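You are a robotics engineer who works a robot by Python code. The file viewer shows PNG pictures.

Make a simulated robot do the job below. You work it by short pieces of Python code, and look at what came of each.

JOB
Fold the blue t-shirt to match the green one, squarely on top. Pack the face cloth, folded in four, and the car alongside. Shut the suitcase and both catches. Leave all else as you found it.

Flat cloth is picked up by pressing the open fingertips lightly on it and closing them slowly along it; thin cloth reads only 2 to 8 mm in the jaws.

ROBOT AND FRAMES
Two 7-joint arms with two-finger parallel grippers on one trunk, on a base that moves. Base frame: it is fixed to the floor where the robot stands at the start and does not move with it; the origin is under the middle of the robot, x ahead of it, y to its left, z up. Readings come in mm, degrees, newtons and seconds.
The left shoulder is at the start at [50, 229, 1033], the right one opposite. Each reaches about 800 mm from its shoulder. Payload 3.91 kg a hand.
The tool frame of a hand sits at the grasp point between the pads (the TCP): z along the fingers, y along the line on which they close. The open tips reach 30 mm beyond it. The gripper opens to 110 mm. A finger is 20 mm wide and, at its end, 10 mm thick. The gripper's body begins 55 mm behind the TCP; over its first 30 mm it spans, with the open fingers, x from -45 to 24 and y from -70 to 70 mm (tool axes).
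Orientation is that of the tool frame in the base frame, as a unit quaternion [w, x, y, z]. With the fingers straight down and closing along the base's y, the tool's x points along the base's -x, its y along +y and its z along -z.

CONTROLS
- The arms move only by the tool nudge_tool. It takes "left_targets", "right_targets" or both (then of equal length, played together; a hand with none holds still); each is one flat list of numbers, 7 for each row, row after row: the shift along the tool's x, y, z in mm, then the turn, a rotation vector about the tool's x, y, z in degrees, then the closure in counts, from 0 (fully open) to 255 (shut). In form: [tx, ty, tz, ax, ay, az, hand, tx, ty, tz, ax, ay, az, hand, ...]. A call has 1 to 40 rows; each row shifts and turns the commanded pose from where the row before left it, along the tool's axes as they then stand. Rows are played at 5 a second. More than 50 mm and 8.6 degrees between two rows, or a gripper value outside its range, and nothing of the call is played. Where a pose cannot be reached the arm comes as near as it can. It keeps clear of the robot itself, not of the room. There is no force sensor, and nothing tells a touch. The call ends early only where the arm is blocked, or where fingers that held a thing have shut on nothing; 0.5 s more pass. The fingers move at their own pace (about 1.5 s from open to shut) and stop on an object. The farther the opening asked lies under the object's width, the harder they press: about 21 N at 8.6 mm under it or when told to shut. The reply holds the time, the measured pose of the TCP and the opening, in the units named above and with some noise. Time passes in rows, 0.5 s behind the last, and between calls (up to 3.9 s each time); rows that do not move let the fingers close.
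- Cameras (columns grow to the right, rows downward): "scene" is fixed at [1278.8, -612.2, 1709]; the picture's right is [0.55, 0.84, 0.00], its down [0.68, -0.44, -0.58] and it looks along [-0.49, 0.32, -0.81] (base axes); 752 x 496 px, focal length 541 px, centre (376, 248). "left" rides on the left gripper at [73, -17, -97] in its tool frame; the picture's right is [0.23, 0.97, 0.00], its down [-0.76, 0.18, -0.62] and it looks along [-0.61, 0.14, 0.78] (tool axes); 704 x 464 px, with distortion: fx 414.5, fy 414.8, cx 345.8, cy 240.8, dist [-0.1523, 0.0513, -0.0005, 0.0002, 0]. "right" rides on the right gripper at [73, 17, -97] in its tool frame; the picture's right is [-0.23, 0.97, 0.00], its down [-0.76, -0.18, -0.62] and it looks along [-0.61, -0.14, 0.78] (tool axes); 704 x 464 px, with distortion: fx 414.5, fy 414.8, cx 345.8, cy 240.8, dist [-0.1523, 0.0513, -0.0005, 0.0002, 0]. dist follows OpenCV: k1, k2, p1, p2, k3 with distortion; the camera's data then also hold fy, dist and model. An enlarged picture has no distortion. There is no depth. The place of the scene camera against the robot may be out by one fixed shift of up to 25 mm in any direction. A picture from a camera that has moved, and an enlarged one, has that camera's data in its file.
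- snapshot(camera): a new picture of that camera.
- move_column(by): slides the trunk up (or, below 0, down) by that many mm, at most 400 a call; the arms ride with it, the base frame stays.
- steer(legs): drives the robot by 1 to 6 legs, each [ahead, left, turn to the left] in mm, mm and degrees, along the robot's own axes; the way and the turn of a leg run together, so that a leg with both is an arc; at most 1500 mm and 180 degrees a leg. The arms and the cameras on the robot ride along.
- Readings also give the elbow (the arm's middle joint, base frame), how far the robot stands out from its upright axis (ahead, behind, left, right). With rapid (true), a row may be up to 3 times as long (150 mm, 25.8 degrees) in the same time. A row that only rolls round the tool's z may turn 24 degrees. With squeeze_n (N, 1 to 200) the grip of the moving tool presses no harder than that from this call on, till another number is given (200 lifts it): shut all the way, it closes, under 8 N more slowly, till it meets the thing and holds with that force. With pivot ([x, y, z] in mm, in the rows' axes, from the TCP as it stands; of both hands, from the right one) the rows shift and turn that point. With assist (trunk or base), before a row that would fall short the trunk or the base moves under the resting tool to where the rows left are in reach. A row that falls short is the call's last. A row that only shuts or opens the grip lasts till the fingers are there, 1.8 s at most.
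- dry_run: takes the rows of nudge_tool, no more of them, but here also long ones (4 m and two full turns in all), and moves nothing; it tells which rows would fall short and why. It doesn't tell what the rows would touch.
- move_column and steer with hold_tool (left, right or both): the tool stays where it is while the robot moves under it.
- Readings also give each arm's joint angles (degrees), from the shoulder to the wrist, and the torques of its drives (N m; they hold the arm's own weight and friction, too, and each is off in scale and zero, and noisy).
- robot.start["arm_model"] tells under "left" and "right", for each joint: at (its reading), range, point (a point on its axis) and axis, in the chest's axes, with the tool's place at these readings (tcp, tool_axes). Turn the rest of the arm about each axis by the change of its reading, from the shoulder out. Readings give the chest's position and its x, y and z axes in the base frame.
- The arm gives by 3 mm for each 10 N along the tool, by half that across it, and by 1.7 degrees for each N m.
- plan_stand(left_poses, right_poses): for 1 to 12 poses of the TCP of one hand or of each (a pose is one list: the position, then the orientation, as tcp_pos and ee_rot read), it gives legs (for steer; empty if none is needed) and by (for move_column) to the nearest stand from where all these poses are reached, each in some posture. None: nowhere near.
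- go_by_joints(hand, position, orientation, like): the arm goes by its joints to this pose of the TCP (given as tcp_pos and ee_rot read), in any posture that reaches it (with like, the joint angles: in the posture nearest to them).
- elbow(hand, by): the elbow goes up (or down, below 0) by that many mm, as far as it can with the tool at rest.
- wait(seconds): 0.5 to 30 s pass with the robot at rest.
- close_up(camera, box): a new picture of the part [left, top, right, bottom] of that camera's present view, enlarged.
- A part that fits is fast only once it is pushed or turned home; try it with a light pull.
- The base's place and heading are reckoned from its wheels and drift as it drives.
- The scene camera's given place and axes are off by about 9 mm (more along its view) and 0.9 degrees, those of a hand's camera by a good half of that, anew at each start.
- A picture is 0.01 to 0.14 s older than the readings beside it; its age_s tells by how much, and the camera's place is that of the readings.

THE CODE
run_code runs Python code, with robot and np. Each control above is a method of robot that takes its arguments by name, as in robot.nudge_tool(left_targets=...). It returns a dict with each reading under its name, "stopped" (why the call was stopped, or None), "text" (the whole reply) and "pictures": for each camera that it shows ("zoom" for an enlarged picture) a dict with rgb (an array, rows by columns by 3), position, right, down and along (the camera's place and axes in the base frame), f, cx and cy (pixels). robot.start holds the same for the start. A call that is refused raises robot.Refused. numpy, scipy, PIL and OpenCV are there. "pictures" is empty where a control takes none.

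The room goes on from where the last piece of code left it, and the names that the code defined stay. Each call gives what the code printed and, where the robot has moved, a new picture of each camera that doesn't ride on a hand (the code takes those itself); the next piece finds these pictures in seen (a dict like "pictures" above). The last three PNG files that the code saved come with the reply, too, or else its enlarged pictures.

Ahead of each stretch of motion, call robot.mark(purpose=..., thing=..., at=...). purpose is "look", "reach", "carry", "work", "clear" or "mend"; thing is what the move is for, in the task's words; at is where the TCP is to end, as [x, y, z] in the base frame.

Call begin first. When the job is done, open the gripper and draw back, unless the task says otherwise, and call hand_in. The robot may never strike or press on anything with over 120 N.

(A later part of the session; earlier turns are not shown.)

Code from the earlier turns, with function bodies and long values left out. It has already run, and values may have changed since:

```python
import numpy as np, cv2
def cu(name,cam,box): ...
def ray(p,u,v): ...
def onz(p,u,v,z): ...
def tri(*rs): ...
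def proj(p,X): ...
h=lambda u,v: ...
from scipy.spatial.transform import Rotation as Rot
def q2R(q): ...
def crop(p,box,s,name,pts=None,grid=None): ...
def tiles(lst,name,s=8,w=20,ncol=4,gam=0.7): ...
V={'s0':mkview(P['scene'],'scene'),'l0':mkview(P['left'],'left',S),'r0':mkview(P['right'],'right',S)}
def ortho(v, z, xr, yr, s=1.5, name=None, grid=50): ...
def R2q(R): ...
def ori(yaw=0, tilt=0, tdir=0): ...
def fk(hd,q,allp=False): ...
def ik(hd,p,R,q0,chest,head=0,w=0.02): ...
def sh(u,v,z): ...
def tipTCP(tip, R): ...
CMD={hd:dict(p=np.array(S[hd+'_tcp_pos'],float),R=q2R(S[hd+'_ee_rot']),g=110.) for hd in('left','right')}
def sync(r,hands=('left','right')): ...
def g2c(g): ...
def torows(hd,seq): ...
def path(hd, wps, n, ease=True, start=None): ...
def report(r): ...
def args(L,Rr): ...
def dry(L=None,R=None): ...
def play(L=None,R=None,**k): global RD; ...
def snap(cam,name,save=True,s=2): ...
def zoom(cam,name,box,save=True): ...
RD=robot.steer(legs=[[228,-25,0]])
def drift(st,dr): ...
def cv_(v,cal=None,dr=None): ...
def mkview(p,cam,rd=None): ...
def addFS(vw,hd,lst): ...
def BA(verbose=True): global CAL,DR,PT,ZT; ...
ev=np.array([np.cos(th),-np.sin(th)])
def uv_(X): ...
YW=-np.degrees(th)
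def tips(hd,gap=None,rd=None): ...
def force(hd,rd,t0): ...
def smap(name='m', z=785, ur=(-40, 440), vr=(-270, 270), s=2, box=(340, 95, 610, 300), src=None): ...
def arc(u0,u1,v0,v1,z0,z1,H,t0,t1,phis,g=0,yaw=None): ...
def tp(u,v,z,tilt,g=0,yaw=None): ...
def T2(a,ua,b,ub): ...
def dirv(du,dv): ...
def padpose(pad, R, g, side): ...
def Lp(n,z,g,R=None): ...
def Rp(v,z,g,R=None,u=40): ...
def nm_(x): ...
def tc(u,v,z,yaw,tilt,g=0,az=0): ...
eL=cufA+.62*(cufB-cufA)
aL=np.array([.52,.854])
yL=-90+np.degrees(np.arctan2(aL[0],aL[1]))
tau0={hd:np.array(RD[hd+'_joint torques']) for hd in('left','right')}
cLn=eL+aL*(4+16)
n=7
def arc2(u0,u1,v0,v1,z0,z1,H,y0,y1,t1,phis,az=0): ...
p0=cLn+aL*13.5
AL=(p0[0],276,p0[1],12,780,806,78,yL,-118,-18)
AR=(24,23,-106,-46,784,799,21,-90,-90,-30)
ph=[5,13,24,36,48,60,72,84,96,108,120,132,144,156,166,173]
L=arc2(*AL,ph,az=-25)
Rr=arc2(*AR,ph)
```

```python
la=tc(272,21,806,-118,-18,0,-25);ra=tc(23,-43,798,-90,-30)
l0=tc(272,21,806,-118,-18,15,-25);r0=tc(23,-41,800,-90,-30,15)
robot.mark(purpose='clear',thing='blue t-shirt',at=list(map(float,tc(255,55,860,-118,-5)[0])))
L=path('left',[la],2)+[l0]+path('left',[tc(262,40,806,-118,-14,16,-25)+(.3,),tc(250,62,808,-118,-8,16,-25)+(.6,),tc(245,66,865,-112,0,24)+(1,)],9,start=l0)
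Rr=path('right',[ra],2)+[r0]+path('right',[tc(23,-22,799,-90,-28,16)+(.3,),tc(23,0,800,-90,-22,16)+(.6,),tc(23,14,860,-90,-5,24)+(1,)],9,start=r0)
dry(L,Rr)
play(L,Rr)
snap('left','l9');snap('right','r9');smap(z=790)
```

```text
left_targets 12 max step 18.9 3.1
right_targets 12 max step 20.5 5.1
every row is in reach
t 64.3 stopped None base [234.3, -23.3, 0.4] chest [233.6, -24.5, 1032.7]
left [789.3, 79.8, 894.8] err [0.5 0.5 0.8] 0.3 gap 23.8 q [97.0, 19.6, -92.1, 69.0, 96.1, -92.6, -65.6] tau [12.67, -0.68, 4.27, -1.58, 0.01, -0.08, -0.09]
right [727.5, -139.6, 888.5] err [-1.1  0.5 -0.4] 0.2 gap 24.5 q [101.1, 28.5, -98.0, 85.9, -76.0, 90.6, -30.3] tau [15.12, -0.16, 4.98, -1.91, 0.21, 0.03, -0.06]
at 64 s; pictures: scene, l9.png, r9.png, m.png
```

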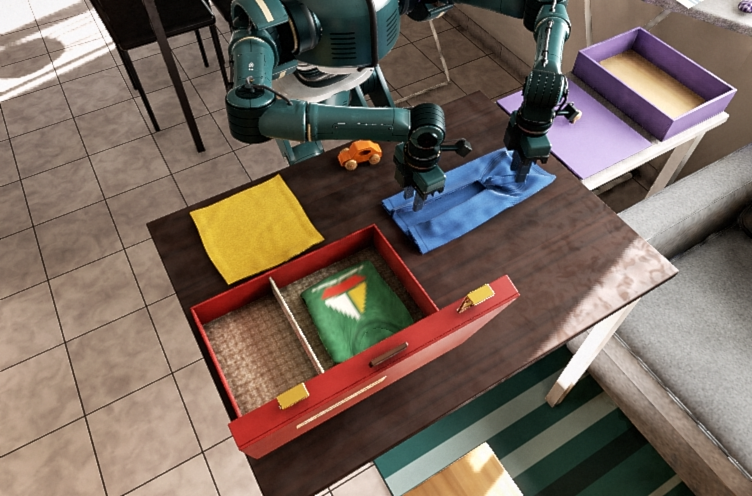

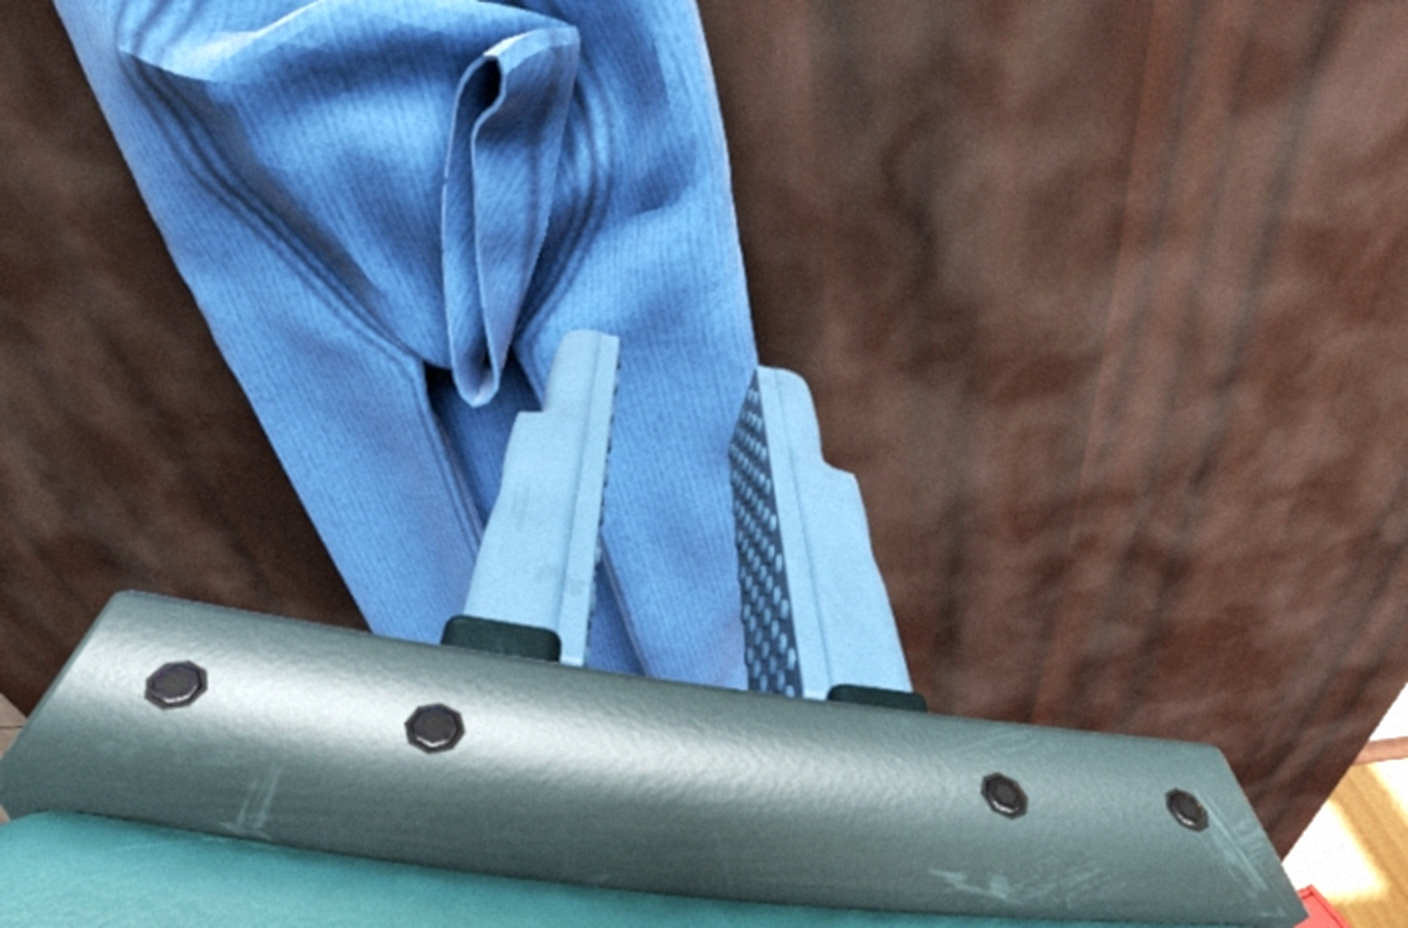

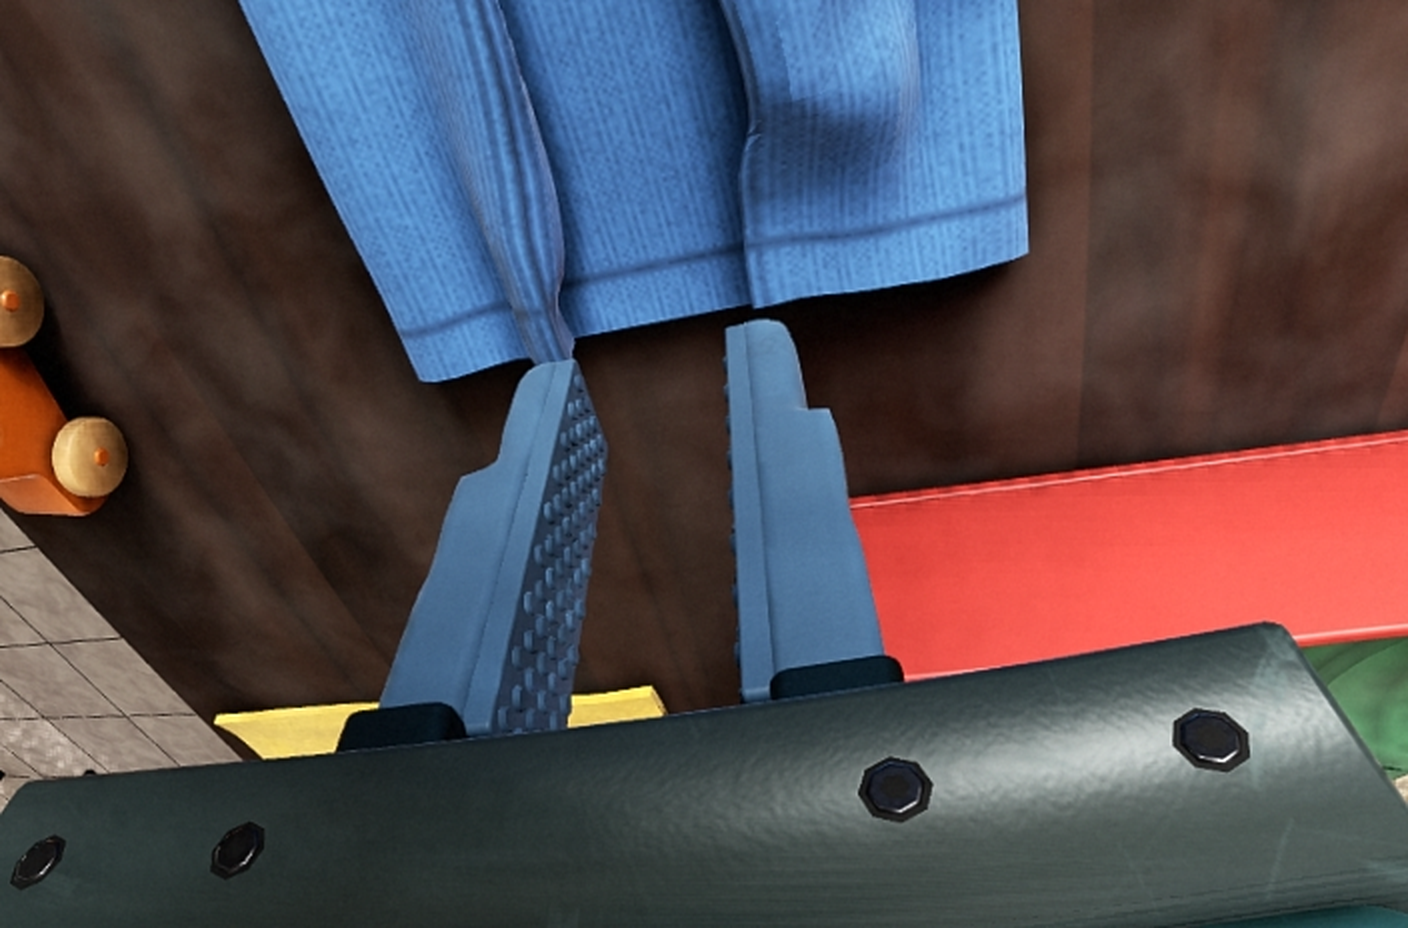

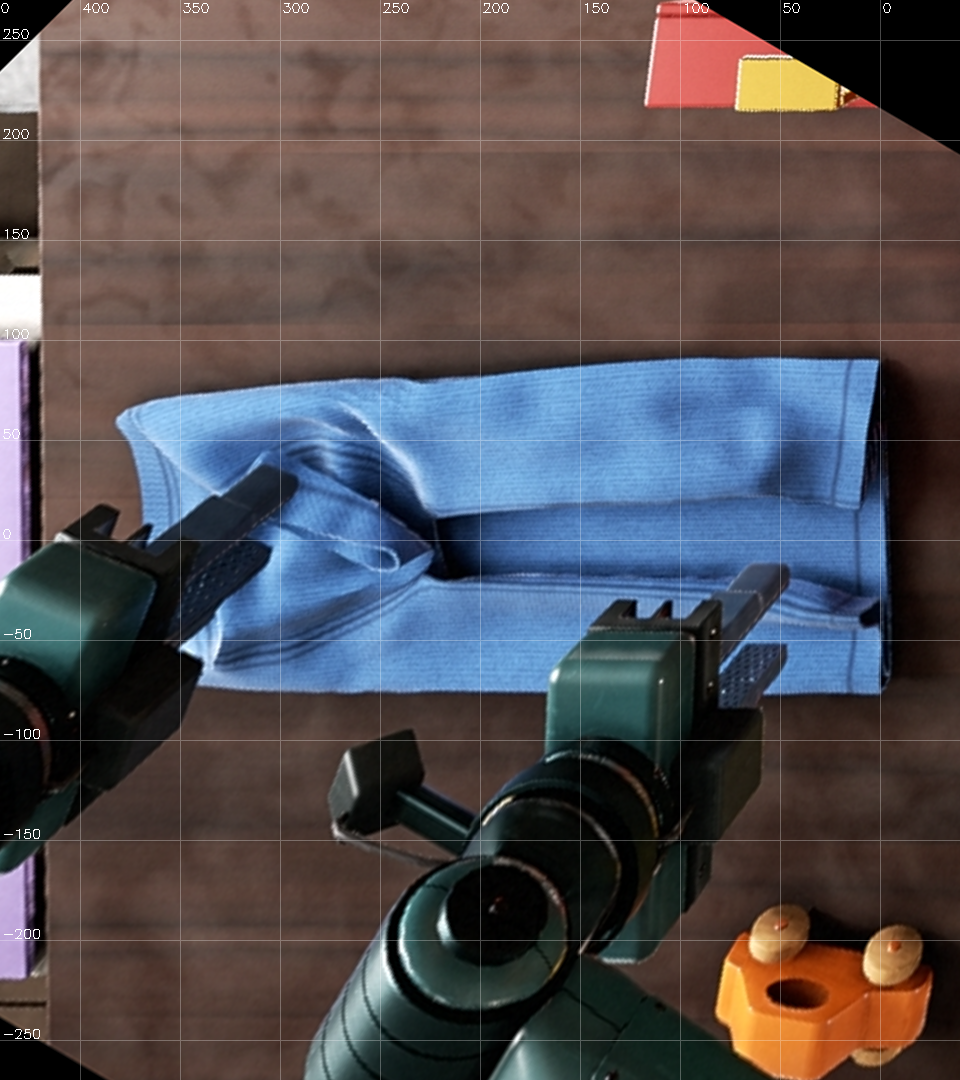

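```python
zoom('scene','zs',[465,148,545,205]);zoom('left','l9z',[40,0,370,220]);zoom('scene','zh',[372,180,452,255])
```

```text
at 64 s; pictures: zs.png, l9z.png, zh.png
```

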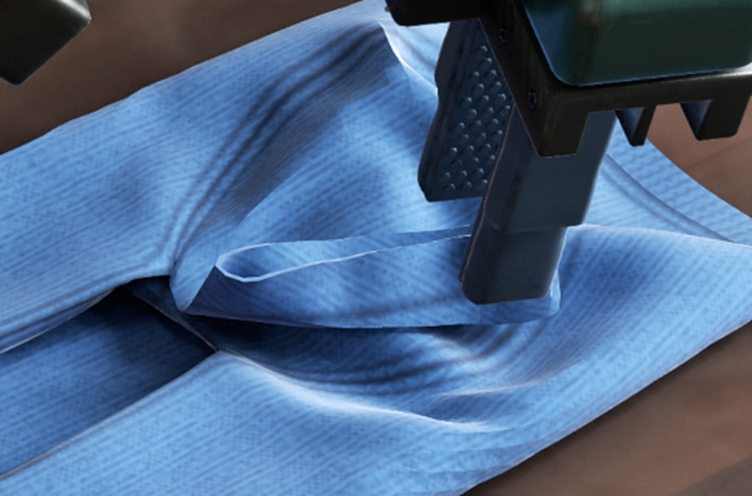

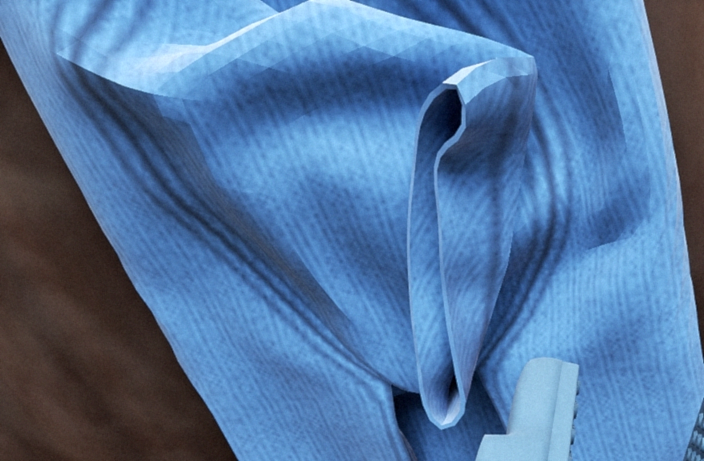

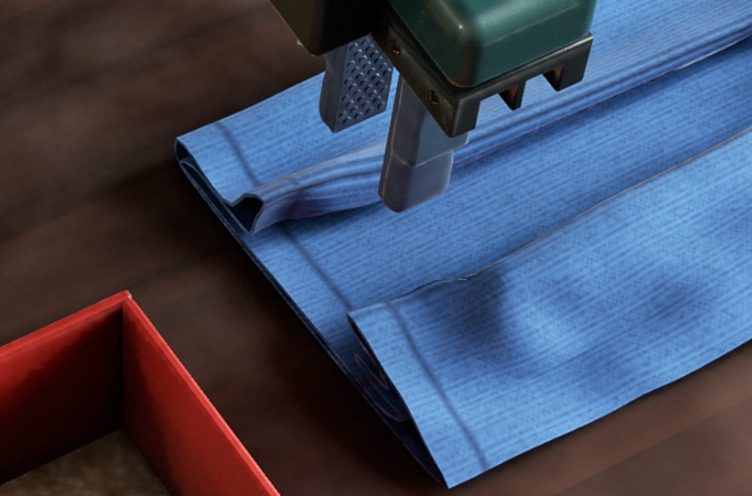

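```python
for n,a,b in [('cuff low',(218,264),(443,428)),('base top',(558,312),(535,62)),('pit near',(172,273),(392,388)),('pit far',(217,352),(478,375)),('shoulder crease',(381,22),(58,52))]:
    print(n,T2('zs',a,'l9z',b))
for n,a,b in [('near nose',(177,143),(422,381)),('far nose',(447,487),(1028,254)),('far edge',(349,314),(752,308))]:
    print(n,T2('zh',a,'r9',h(*b)))
```

```text
cuff low (array([220.5,   8.7, 820.1]), [1.3, 1.3])
base top (array([299.8,  52. , 800.6]), [0.3, 0.3])
pit near (array([223.4,  -9.8, 798.7]), [0.7, 0.7])
pit far (array([220.9,  14.5, 793. ]), [0.7, 0.7])
shoulder crease (array([317.5, -46.3, 810.4]), [1.4, 1.4])
near nose (array([ -2. , -72.3, 793.2]), [0.7, 0.7])
far nose (array([  2.5,  88.4, 786.7]), [0.4, 0.4])
far edge (array([  6.2,  22. , 799.4]), [0.7, 0.7])
at 64 s; pictures: none, as the robot has not moved
```

```python
robot.mark(purpose='work',thing='blue t-shirt',at=list(map(float,tc(240,66,795,-190,0)[0])))
L=path('left',[tc(262,20,852,-160,0,34)+(.3,),tc(268,0,825,-188,4,38)+(.48,),tc(266,6,806,-190,4,38)+(.56,),tc(255,32,800,-190,4,38)+(.68,),tc(246,52,793,-190,4,38)+(.78,),tc(240,66,795,-190,4,38)+(.85,),tc(222,70,850,-184,0,40)+(1,)],24,ease=False)
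Rr=path('right',[tc(20,-10,905,-130,12,40)],24)
dry(L,Rr)
```

```text
left_targets 24 max step 23.7 6.7
right_targets 24 max step 2.9 2.3
every row is in reach
at 64 s; pictures: scene
```

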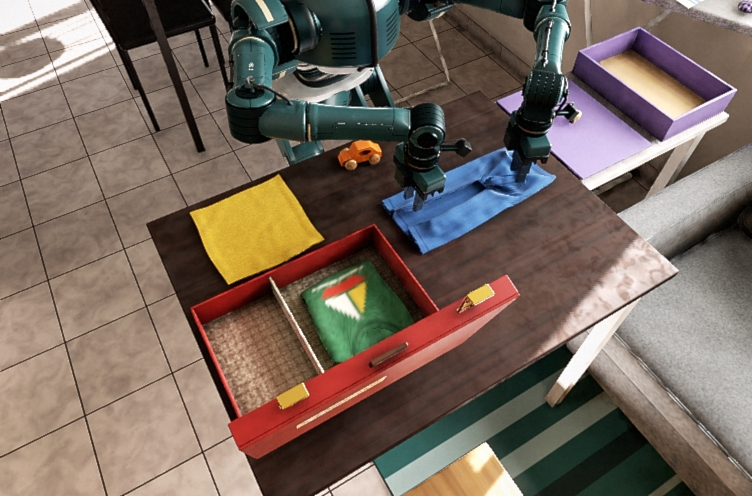

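```python
Rr=path('right',[tc(30,0,915,-90,0,40)],10);Rr+=[Rr[-1]]*14
play(L,Rr)
zoom('scene','zs',[465,140,565,215]);snap('right','r10');smap(z=790)
```

```text
t 69.6 stopped None base [234.3, -23.3, 0.4] chest [233.7, -24.4, 1032.6]
left [792.6, 56.0, 879.8] err [ 0.9 -0.1  0.8] 0.0 gap 40.3 q [94.3, 15.8, -90.2, 66.1, 93.4, -92.5, -136.9] tau [13.34, 0.0, 4.18, -1.08, 0.01, -0.12, -0.08]
right [711.4, -132.4, 943.4] err [-1.1 -0.1 -0.6] 0.3 gap 40.3 q [106.9, 29.7, -95.0, 91.4, -75.2, 93.2, -25.3] tau [15.25, 0.14, 4.72, -1.73, 0.05, -0.11, 0.03]
at 70 s; pictures: scene, zs.png, r10.png, m.png
```

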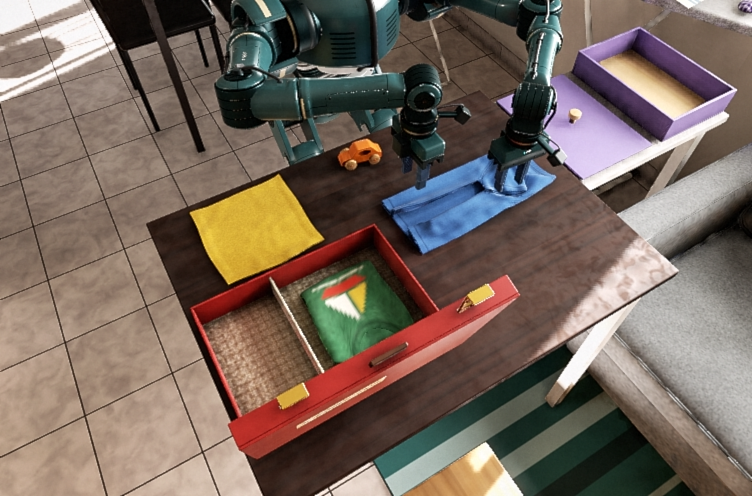

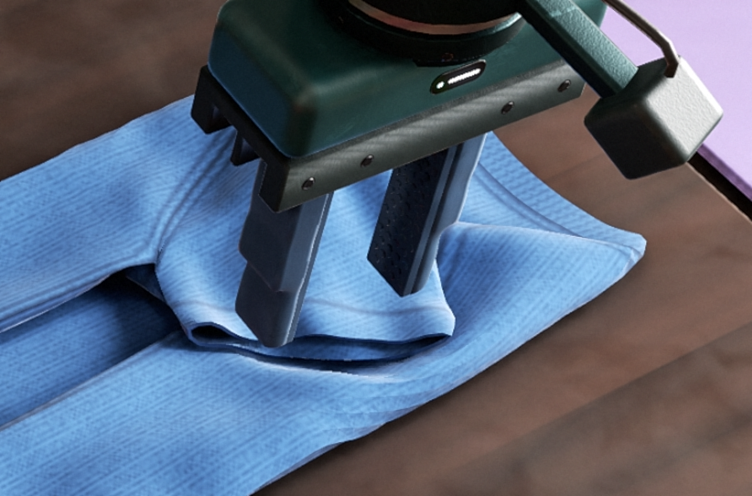

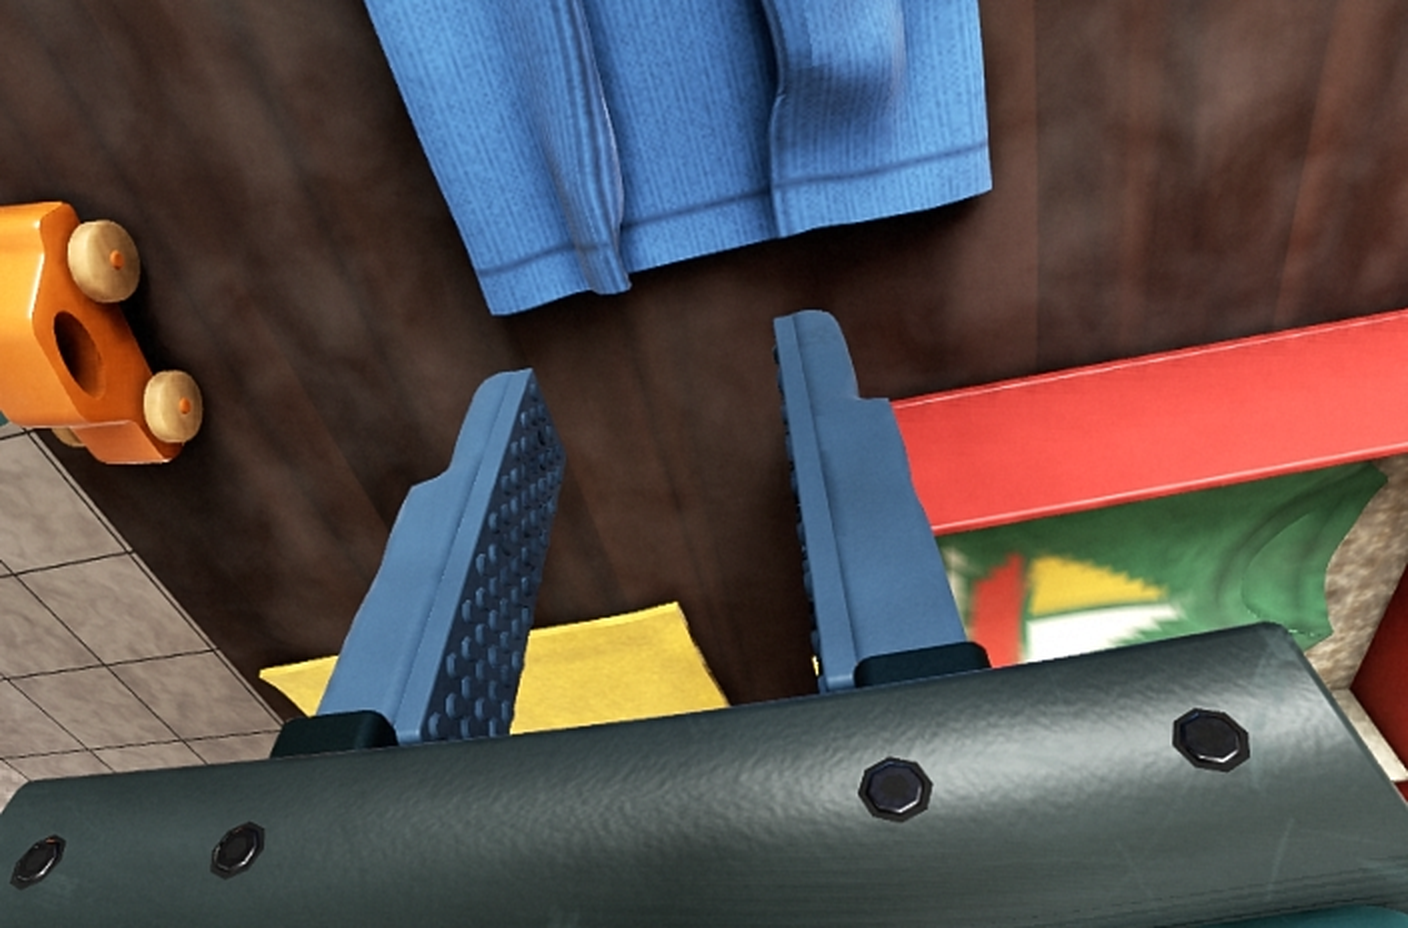

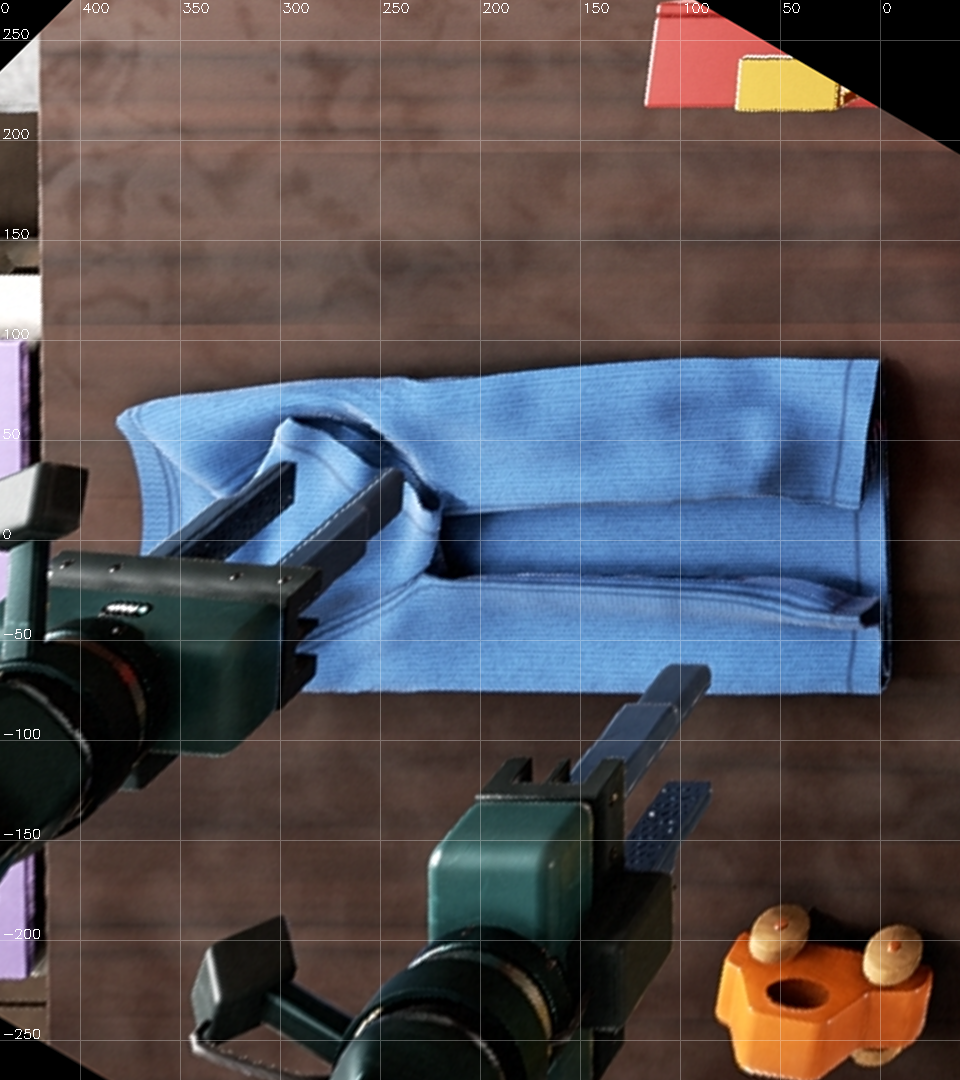

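```python
w=cv_(V['r10'])
for z in (792,797,802): print(z,[onz(w,*h(*p),z) for p in [(1386,481),(1333,636),(1325,575),(1242,585)]])
print('back wall foot',[onz(w,*h(*p),786) for p in [(1350,690),(1405,545)]])
def ori2(yaw,tx,ty):
    # tips lean tx deg toward +v and ty deg toward +u
    return Rot.from_rotvec(np.r_[ev,0]*np.radians(ty)).as_matrix()@ori(YW+yaw,tx,YW)
def t2(u,v,z,yaw,tx,ty,g=0):
    R=ori2(yaw,tx,ty);return (sh(u,v,z)-R@np.array([0,0,29.]),R,g)
print(ori2(-180,0,20)[:,2])
for by in (-100,-120):
  ch=np.array([234,by,1033.]);print(by)
  for hd,ws in (('left',[t2(24,66,784,-180,0,0),t2(190,64,950,-180,0,0),t2(335,58,815,-180,0,-15),t2(335,58,815,-180,0,0)]),('right',[t2(24,-54,787,-180,20,0),t2(190,-54,950,-180,25,5),t2(335,-56,818,-180,30,10),t2(335,-56,818,-180,25,0)])):
    q=np.array(RD[hd+'_joint angles'])
    for w_ in ws:
        r=ik(hd,w_[0],w_[1],q,ch,.4);q=r[0];print(hd,w_[0],r)
```

```text
792 [array([ 952.8, -318. ,  792. ]), array([ 952. , -415.2,  792. ]), array([ 938.1, -368.7,  792. ]), array([ 899.6, -363.7,  792. ])]
797 [array([ 948.3, -312.7,  797. ]), array([ 947.5, -407.9,  797. ]), array([ 933.9, -362.4,  797. ]), array([ 896.3, -357.5,  797. ])]
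802 [array([ 943.9, -307.4,  802. ]), array([ 943.1, -400.6,  802. ]), array([ 929.8, -356.1,  802. ]), array([ 892.9, -351.3,  802. ])]
back wall foot [array([ 977.9, -474.8,  786. ]), array([ 977.3, -367. ,  786. ])]
[ 0.   0.3 -0.9]
-100
left [ 778.1 -141.5  813. ] (array([  88. ,   -3.4,  -93. ,   52.1,   90.2,  -86.5, -127.6]), 0.0, 0.0, array([ 590.7,   93. , 1021.3]))
left [784.2  24.4 979. ] (array([ 102.9,   21.1,  -85.9,   67.2,   97.9, -102.7, -135.8]), 0.0, 0.0, array([ 570.3,  224.4, 1100.6]))
left [785.6 177.  843. ] (array([  86.1,   46.1,  -84.7,   72.8,  100.5,  -85.7, -157. ]), 0.0, 0.0, array([ 509.9,  340.4, 1019.2]))
left [785.2 169.5 844. ] (array([  90.2,   41.6,  -90.2,   76.3,   90.2,  -90. , -148.5]), 0.0, 0.0, array([ 526.1,  322. , 1033.9]))
right [ 648.3 -135.2  814.3] (array([  82.6,   23.6,  -90.3,  115.6, -117.4,   91.8,   94.8]), 0.0, 0.0, array([ 575.9, -432.6,  995.3]))
right [653.9  28.4 976.2] (array([  98.7,   -5.8,  -77.4,   88.7, -107.3,  100.1,   95.6]), 0.0, 0.0, array([ 587.5, -276.1, 1083.6]))
right [656.6 171.4 842.7] (array([  83.6,  -21. ,  -90. ,   72.9, -127.8,   79.1,  101. ]), 23.5, 6.2, array([ 565.2, -197. , 1001.6]))
right [659.1 175.7 844.3] (array([  86.3,  -21. ,  -90. ,   70.3, -119.3,   81.2,   94. ]), 40.4, 10.8, array([ 566.3, -197. , 1014.6]))
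-120
left [ 778.1 -141.5  813. ] (array([  88.1,    0.5,  -93. ,   56.5,   90.1,  -86.4, -127.2]), 0.0, 0.0, array([ 592.5,   94.3, 1021.7]))
left [784.2  24.4 979. ] (array([ 102.9,   23.9,  -86. ,   68.5,   97.8, -102.9, -137.3]), 0.0, 0.0, array([ 565.4,  218.7, 1099.6]))
left [785.6 177.  843. ] (array([  86.2,   47.5,  -84.8,   71.3,  100.9,  -86.2, -159.8]), 0.0, 0.0, array([ 504.5,  326.2, 1020. ]))
left [785.2 169.5 844. ] (array([  90.2,   43.6,  -90.2,   75.7,   90.2,  -90. , -151.1]), 0.0, 0.0, array([ 519.4,  310.2, 1033.9]))
right [ 648.3 -135.2  814.3] (array([  82.9,   19.8,  -90.5,  112.9, -117.2,   92.1,   96. ]), 0.0, 0.0, array([ 582.3, -432.7,  995.8]))
right [653.9  28.4 976.2] (array([  99. ,   -9.5,  -77.6,   84.3, -108. ,   99.7,   94.9]), 0.0, 0.0, array([ 583.3, -276.4, 1084.4]))
right [656.6 171.4 842.7] (array([  83.2,  -21. ,  -90. ,   72.7, -128.3,   76.2,  100.8]), 34.5, 9.0, array([ 564.9, -217. ,  999.7]))
right [659.1 175.7 844.3] (array([  85.9,  -21. ,  -90. ,   70.3, -119.8,   78.4,   94. ]), 51.4, 13.6, array([ 566.2, -217. , 1013. ]))
at 70 s; pictures: none, as the robot has not moved
```

```python
ch=np.array([233.6,-24.4,1033.])
for hd,ws in (('left',[t2(24,66,784,-180,12,0),t2(24,66,784,-180,15,0),t2(190,64,950,-180,10,0),t2(335,58,815,-180,5,-15),t2(335,58,815,-180,5,0)]),('right',[t2(24,-54,787,-180,33,0),t2(190,-54,950,-180,30,5),t2(335,-56,818,-180,25,10),t2(335,-56,818,-180,25,0),t2(335,-56,818,-180,20,0),t2(335,-56,818,-180,20,-5)])):
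    q=np.array(RD[hd+'_joint angles'])
    for w_ in ws:
        r=ik(hd,w_[0],w_[1],q,ch,.4);q=r[0];print(hd,w_[0],r)
def t3(u,v,z,yaw,tx,g=0):
    # lowest tip edge placed at z, pad centre over (u,v)
    p,R,g=t2(u,v,z+9.5*np.sin(np.radians(abs(tx))),yaw,tx,0,g);return (p,R,g)
L=path('left',[t3(60,70,850,-180,12,40)+(.7,),t3(27,67,815,-180,14,40)+(1,)],18)
Rr=path('right',[t3(26,-52,860,-180,30,40)+(.7,),t3(24,-52,818,-180,33,40)+(1,)],18)
dry(L,Rr)
```

```text
left [ 772.1 -141.2  812.4] (array([  88.7,  -12.8,  -95.8,   50.9,   81.8,  -79.1, -118. ]), 0.0, 0.0, array([ 580.3,  118.7, 1023.9]))
left [ 770.6 -141.1  812. ] (array([  89.1,  -11.4,  -96.9,   55.2,   79.4,  -77.5, -114.4]), 0.0, 0.0, array([ 582.4,  126.1, 1025.9]))
left [779.1  24.7 978.6] (array([ 103.8,   15. ,  -86.5,   72.8,   92.5,  -94.9, -125.1]), 0.0, 0.0, array([ 577.1,  267.9, 1106.9]))
left [783.  177.1 842.9] (array([  86.3,   42.2,  -85.6,   81.8,   96.2,  -78.6, -143.9]), 0.0, 0.0, array([ 523.3,  400.2, 1019. ]))
left [782.7 169.7 843.9] (array([  91. ,   35.9,  -91.5,   82.4,   87.5,  -85.6, -136.6]), 0.0, 0.0, array([ 543.5,  372.6, 1036.9]))
right [ 642.5 -134.9  811.3] (array([  71.8,   38.8,  -85.5,  131.1, -138.4,   95.7,   91.5]), 0.0, 0.0, array([ 528.3, -430. ,  955. ]))
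right [651.7  28.7 975. ] (array([  89.5,    5.4,  -69.9,  106.2, -116.9,  109.8,   95.1]), 0.0, 0.0, array([ 595.7, -261.4, 1037.4]))
right [658.9 171.1 843.9] (array([  78.4,  -14.7,  -82.6,   79.6, -128.9,   90.6,   96.1]), 0.0, 0.0, array([ 573.8, -153.2,  976.4]))
right [659.1 175.7 844.3] (array([  86.3,  -21. ,  -89.5,   70. , -118.8,   92.1,   93.5]), 0.3, 0.1, array([ 565.9, -121.4, 1015.1]))
right [661.4 175.6 845.3] (array([  88.2,  -21. ,  -89.9,   66.7, -111.9,   90.2,   90.8]), 0.5, 0.1, array([ 566.4, -121.4, 1024.1]))
right [661.6 177.9 845.1] (array([  88.2,  -21. ,  -90. ,   66.9, -111.9,   92.3,   89.3]), 9.9, 2.7, array([ 566.4, -121.4, 1024.4]))
left_targets 18 max step 15.9 1.3
right_targets 18 max step 8.7 9.3
every row is in reach
at 70 s; pictures: scene
```

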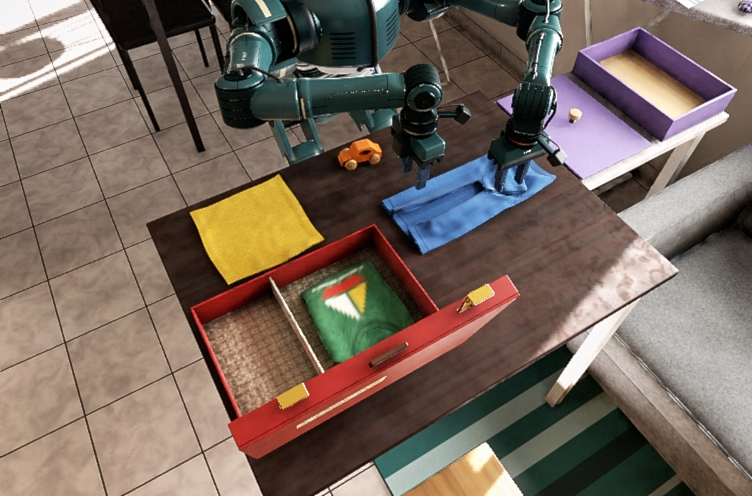

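```python
L=path('left',[t3(120,74,862,-182,6,40)+(.45,),t3(40,70,845,-180,13,40)+(.8,),t3(27,68,815,-180,14,40)+(1,)],20)
Rr=path('right',[t3(26,-52,870,-180,30,40)+(.72,),t3(24,-51,818,-180,33,40)+(1,)],20,ease=False)
dry(L,Rr)
robot.mark(purpose='reach',thing='blue t-shirt',at=list(map(float,L[-1][0])))
play(L,Rr)
snap('left','l11');snap('right','r11')
for hd in('left','right'): print([np.r_[uv_(x),x[2]] for x in tips(hd)])
```

```text
left_targets 20 max step 17.0 1.3
right_targets 20 max step 11.2 6.5
every row is in reach
t 74.2 stopped None base [234.3, -23.3, 0.4] chest [233.4, -24.1, 1033.8]
left [774.0, -137.8, 845.4] err [ 0.8  0.4 -0. ] 0.3 gap 40.3 q [92.4, -11.5, -95.1, 53.8, 82.8, -80.6, -116.9] tau [12.34, 0.3, 3.61, -1.09, -0.17, 0.08, -0.05]
right [644.3, -135.2, 846.8] err [-1.2 -0.2 -0.7] 0.3 gap 40.3 q [102.6, 36.5, -108.9, 132.0, -123.2, 81.3, 104.0] tau [11.67, 0.37, 4.18, -0.02, -0.75, 0.01, 0.01]
[array([ 47.7,  77.9, 819.3]), array([ 47.7,  59.5, 814.8]), array([  7.4,  77.9, 819.3]), array([  7.4,  59.4, 814.7])]
[array([ 43.9, -44.1, 827.4]), array([ 43.8, -60. , 817.1]), array([  3.6, -44. , 827.6]), array([  3.5, -59.9, 817.3])]
at 74 s; pictures: scene, l11.png, r11.png
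```

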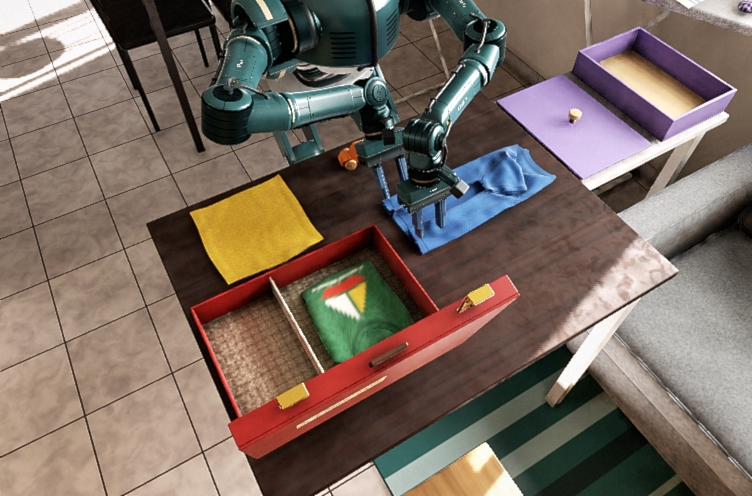

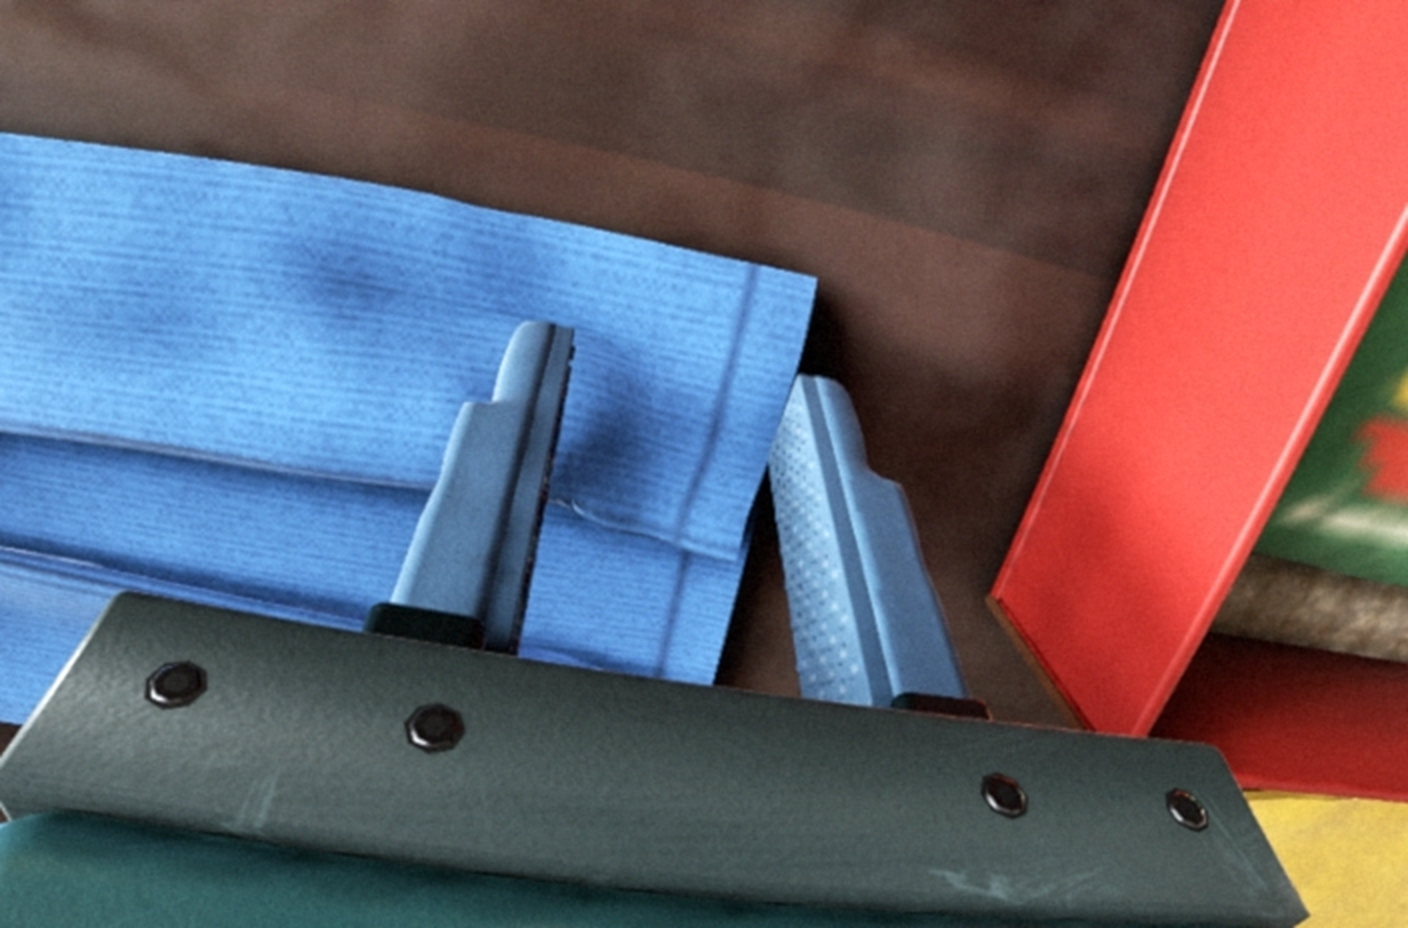

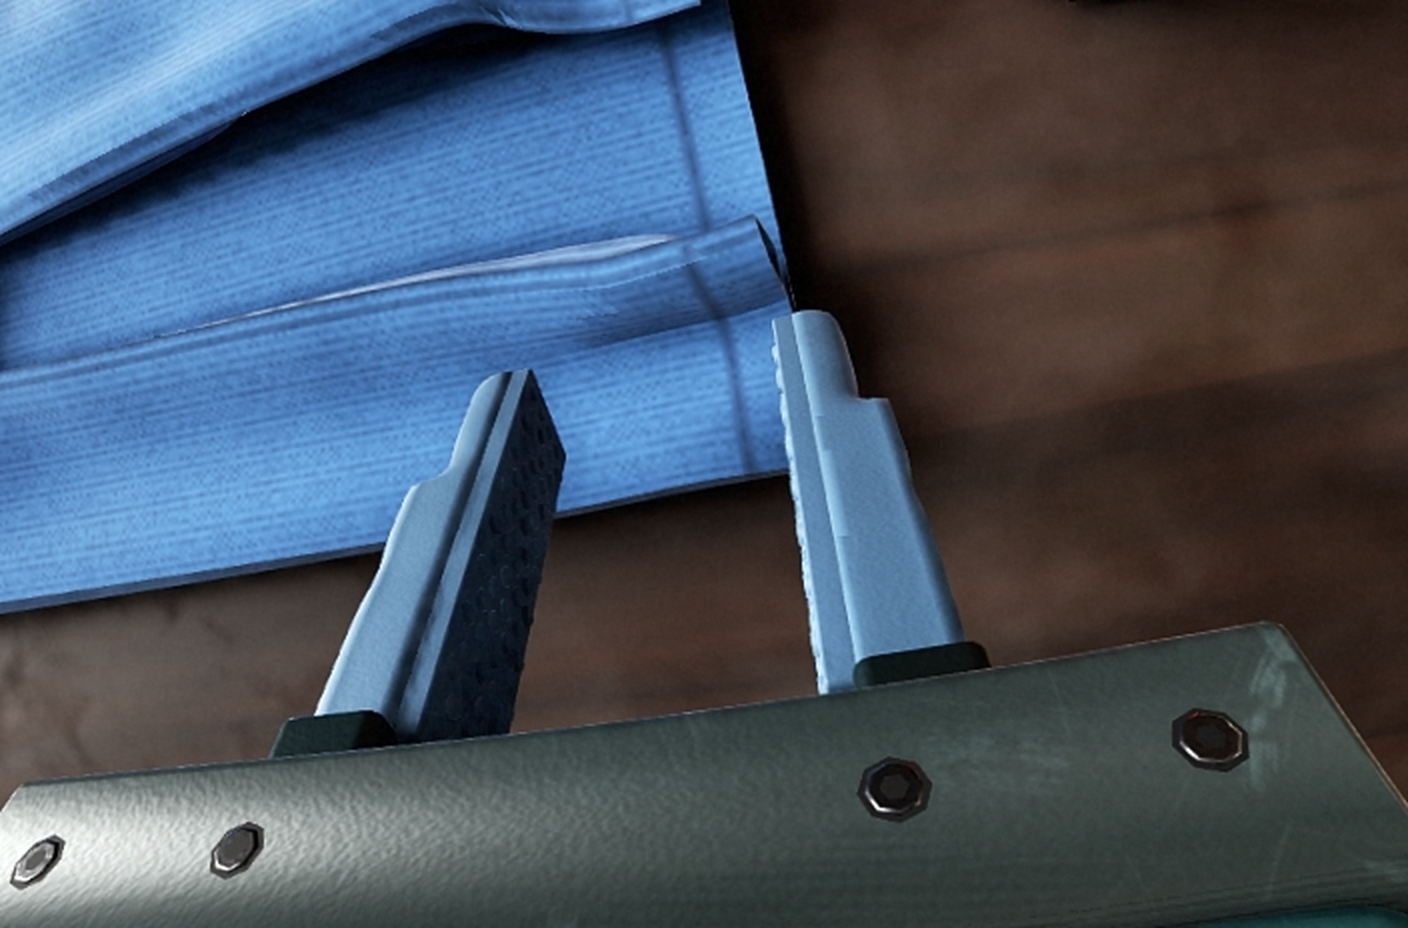

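```python
wl=cv_(V['l11']);wr=cv_(V['r11'])
for z in (783,788,793):
    print(z,'L',[uv_(onz(wl,*h(*p),z)) for p in [(817,277),(790,385),(742,559),(714,680),(500,208)]])
for z in (786,791,796):
    print(z,'R',[uv_(onz(wr,*h(*p),z)) for p in [(730,5),(790,280),(560,517),(780,471),(745,470),(738,380)]])
```

```text
783 L [array([-0.4, 90.4]), array([-1.2, 65.1]), array([-1.8, 18.2]), array([ -4. , -20.5]), array([69. , 90.3])]
788 L [array([ 0.9, 91.1]), array([ 0. , 66.5]), array([-0.6, 21. ]), array([ -2.6, -16.7]), array([68.3, 91.1])]
793 L [array([ 2.1, 91.9]), array([ 1.3, 68. ]), array([ 0.7, 23.7]), array([ -1.3, -12.8]), array([67.6, 91.8])]
786 R [array([ 1.6, 26.6]), array([  0. , -34.2]), array([ 58.8, -75.2]), array([  9.2, -73.4]), array([ 16.5, -71.9]), array([ 14.6, -52.8])]
791 R [array([ 1.6, 24.2]), array([  0.1, -34.9]), array([ 57.2, -74.8]), array([  9. , -73.1]), array([ 16.1, -71.6]), array([ 14.2, -53. ])]
796 R [array([ 1.7, 21.7]), array([  0.2, -35.6]), array([ 55.7, -74.4]), array([  8.8, -72.7]), array([ 15.7, -71.3]), array([ 13.9, -53.2])]
at 74 s; pictures: none, as the robot has not moved
```

```python
tau0={hd:np.array(RD[hd+'_joint torques']) for hd in('left','right')}
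play(path('left',[t3(26,71,778,-180,14,40)],5),path('right',[t3(26,-50,783.5,-180,33,40)],5))
for hd in tau0: print(hd,force(hd,RD,tau0[hd]),tips(hd)[:,2])
snap('left','l11',s=1);snap('right','r11',s=1)
```

```text
t 75.6 stopped None base [234.3, -23.3, 0.4] chest [232.8, -24.3, 1034.1]
left [776.5, -139.2, 811.6] err [0.3 0.2 3.2] 0.1 gap 40.3 q [88.6, -12.4, -96.6, 51.7, 80.4, -77.7, -117.3] tau [10.2, -0.35, 2.4, -0.35, -0.07, 0.12, -0.01]
right [645.4, -133.0, 815.8] err [-1.2  0.1  2.8] 0.6 gap 40.3 q [98.0, 35.3, -111.5, 130.6, -129.6, 80.4, 106.0] tau [8.97, 0.19, 2.52, 0.8, 0.06, -0.31, 0.11]
left [0.8 0.7 4.3] [785.6 781.  785.6 781. ]
right [ 2.1 -0.2  5.6] [796.6 786.1 796.8 786.3]
at 76 s; pictures: scene, l11.png, r11.png
```

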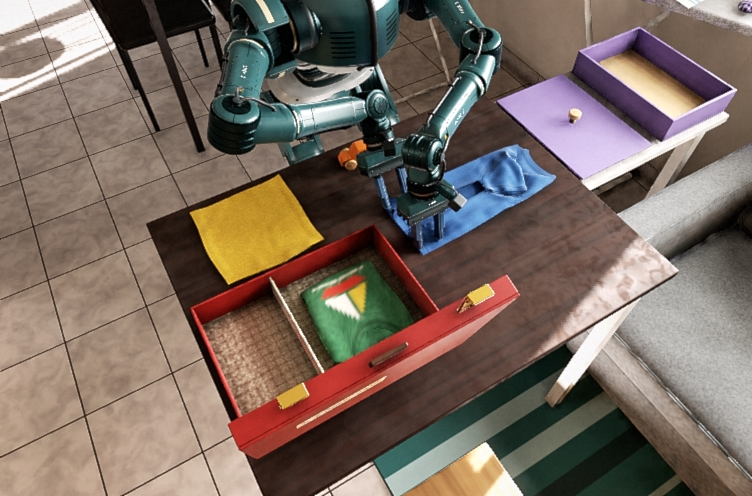

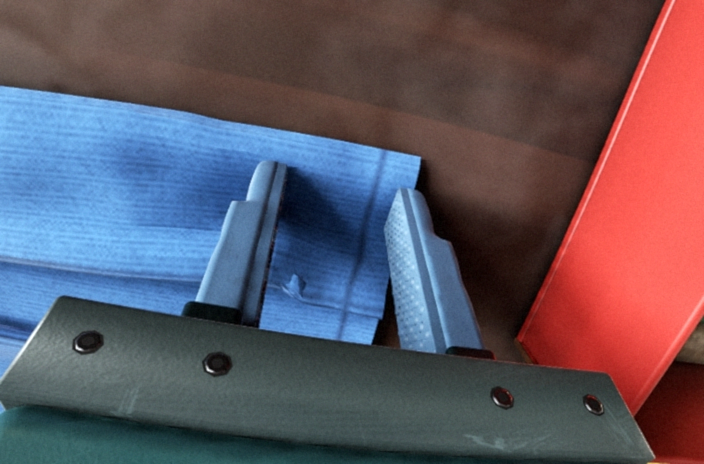

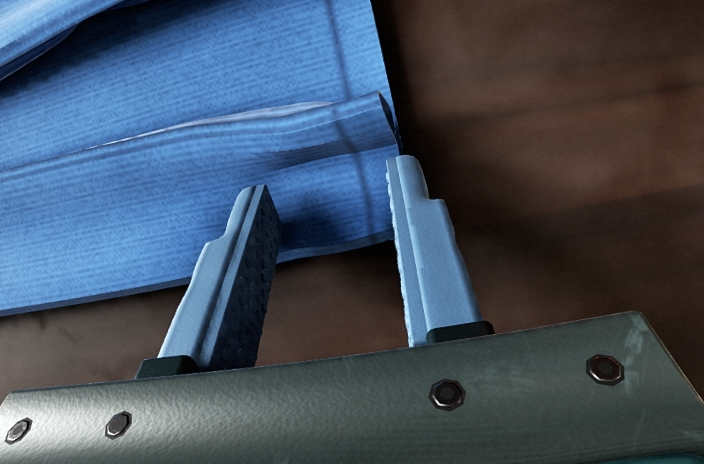

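```python
robot.mark(purpose='work',thing='blue t-shirt',at=list(map(float,CMD['left']['p'])))
n=8;L=[];Rr=[]
for i in range(1,n+1):
    f=i/n;g=40*(1-f);s=min(16,20*f)
    L.append(t3(26+s,71,777.5,-180,14,g));Rr.append(t3(26+s,-50,783,-180,33,g))
L+=[L[-1]];Rr+=[Rr[-1]]
play(L,Rr)
snap('left','l12');snap('right','r12');zoom('scene','z',[365,135,565,270])
```

```text
t 82.8 stopped None base [234.3, -23.3, 0.4] chest [232.7, -24.4, 1031.9]
left [777.1, -124.7, 811.3] err [ 0.1 -1.3  3.4] 0.3 gap 6.5 q [90.1, -9.2, -98.4, 56.1, 82.1, -76.5, -116.2] tau [10.43, 0.18, 2.43, -1.24, -0.15, -0.34, -0.04]
right [646.3, -118.2, 815.6] err [-1.  -1.1  3.1] 0.4 gap 8.3 q [98.4, 31.9, -111.0, 129.0, -128.0, 81.0, 107.6] tau [8.32, -0.44, 2.47, 0.83, 0.39, -0.59, 0.09]
at 83 s; pictures: scene, l12.png, r12.png, z.png
```

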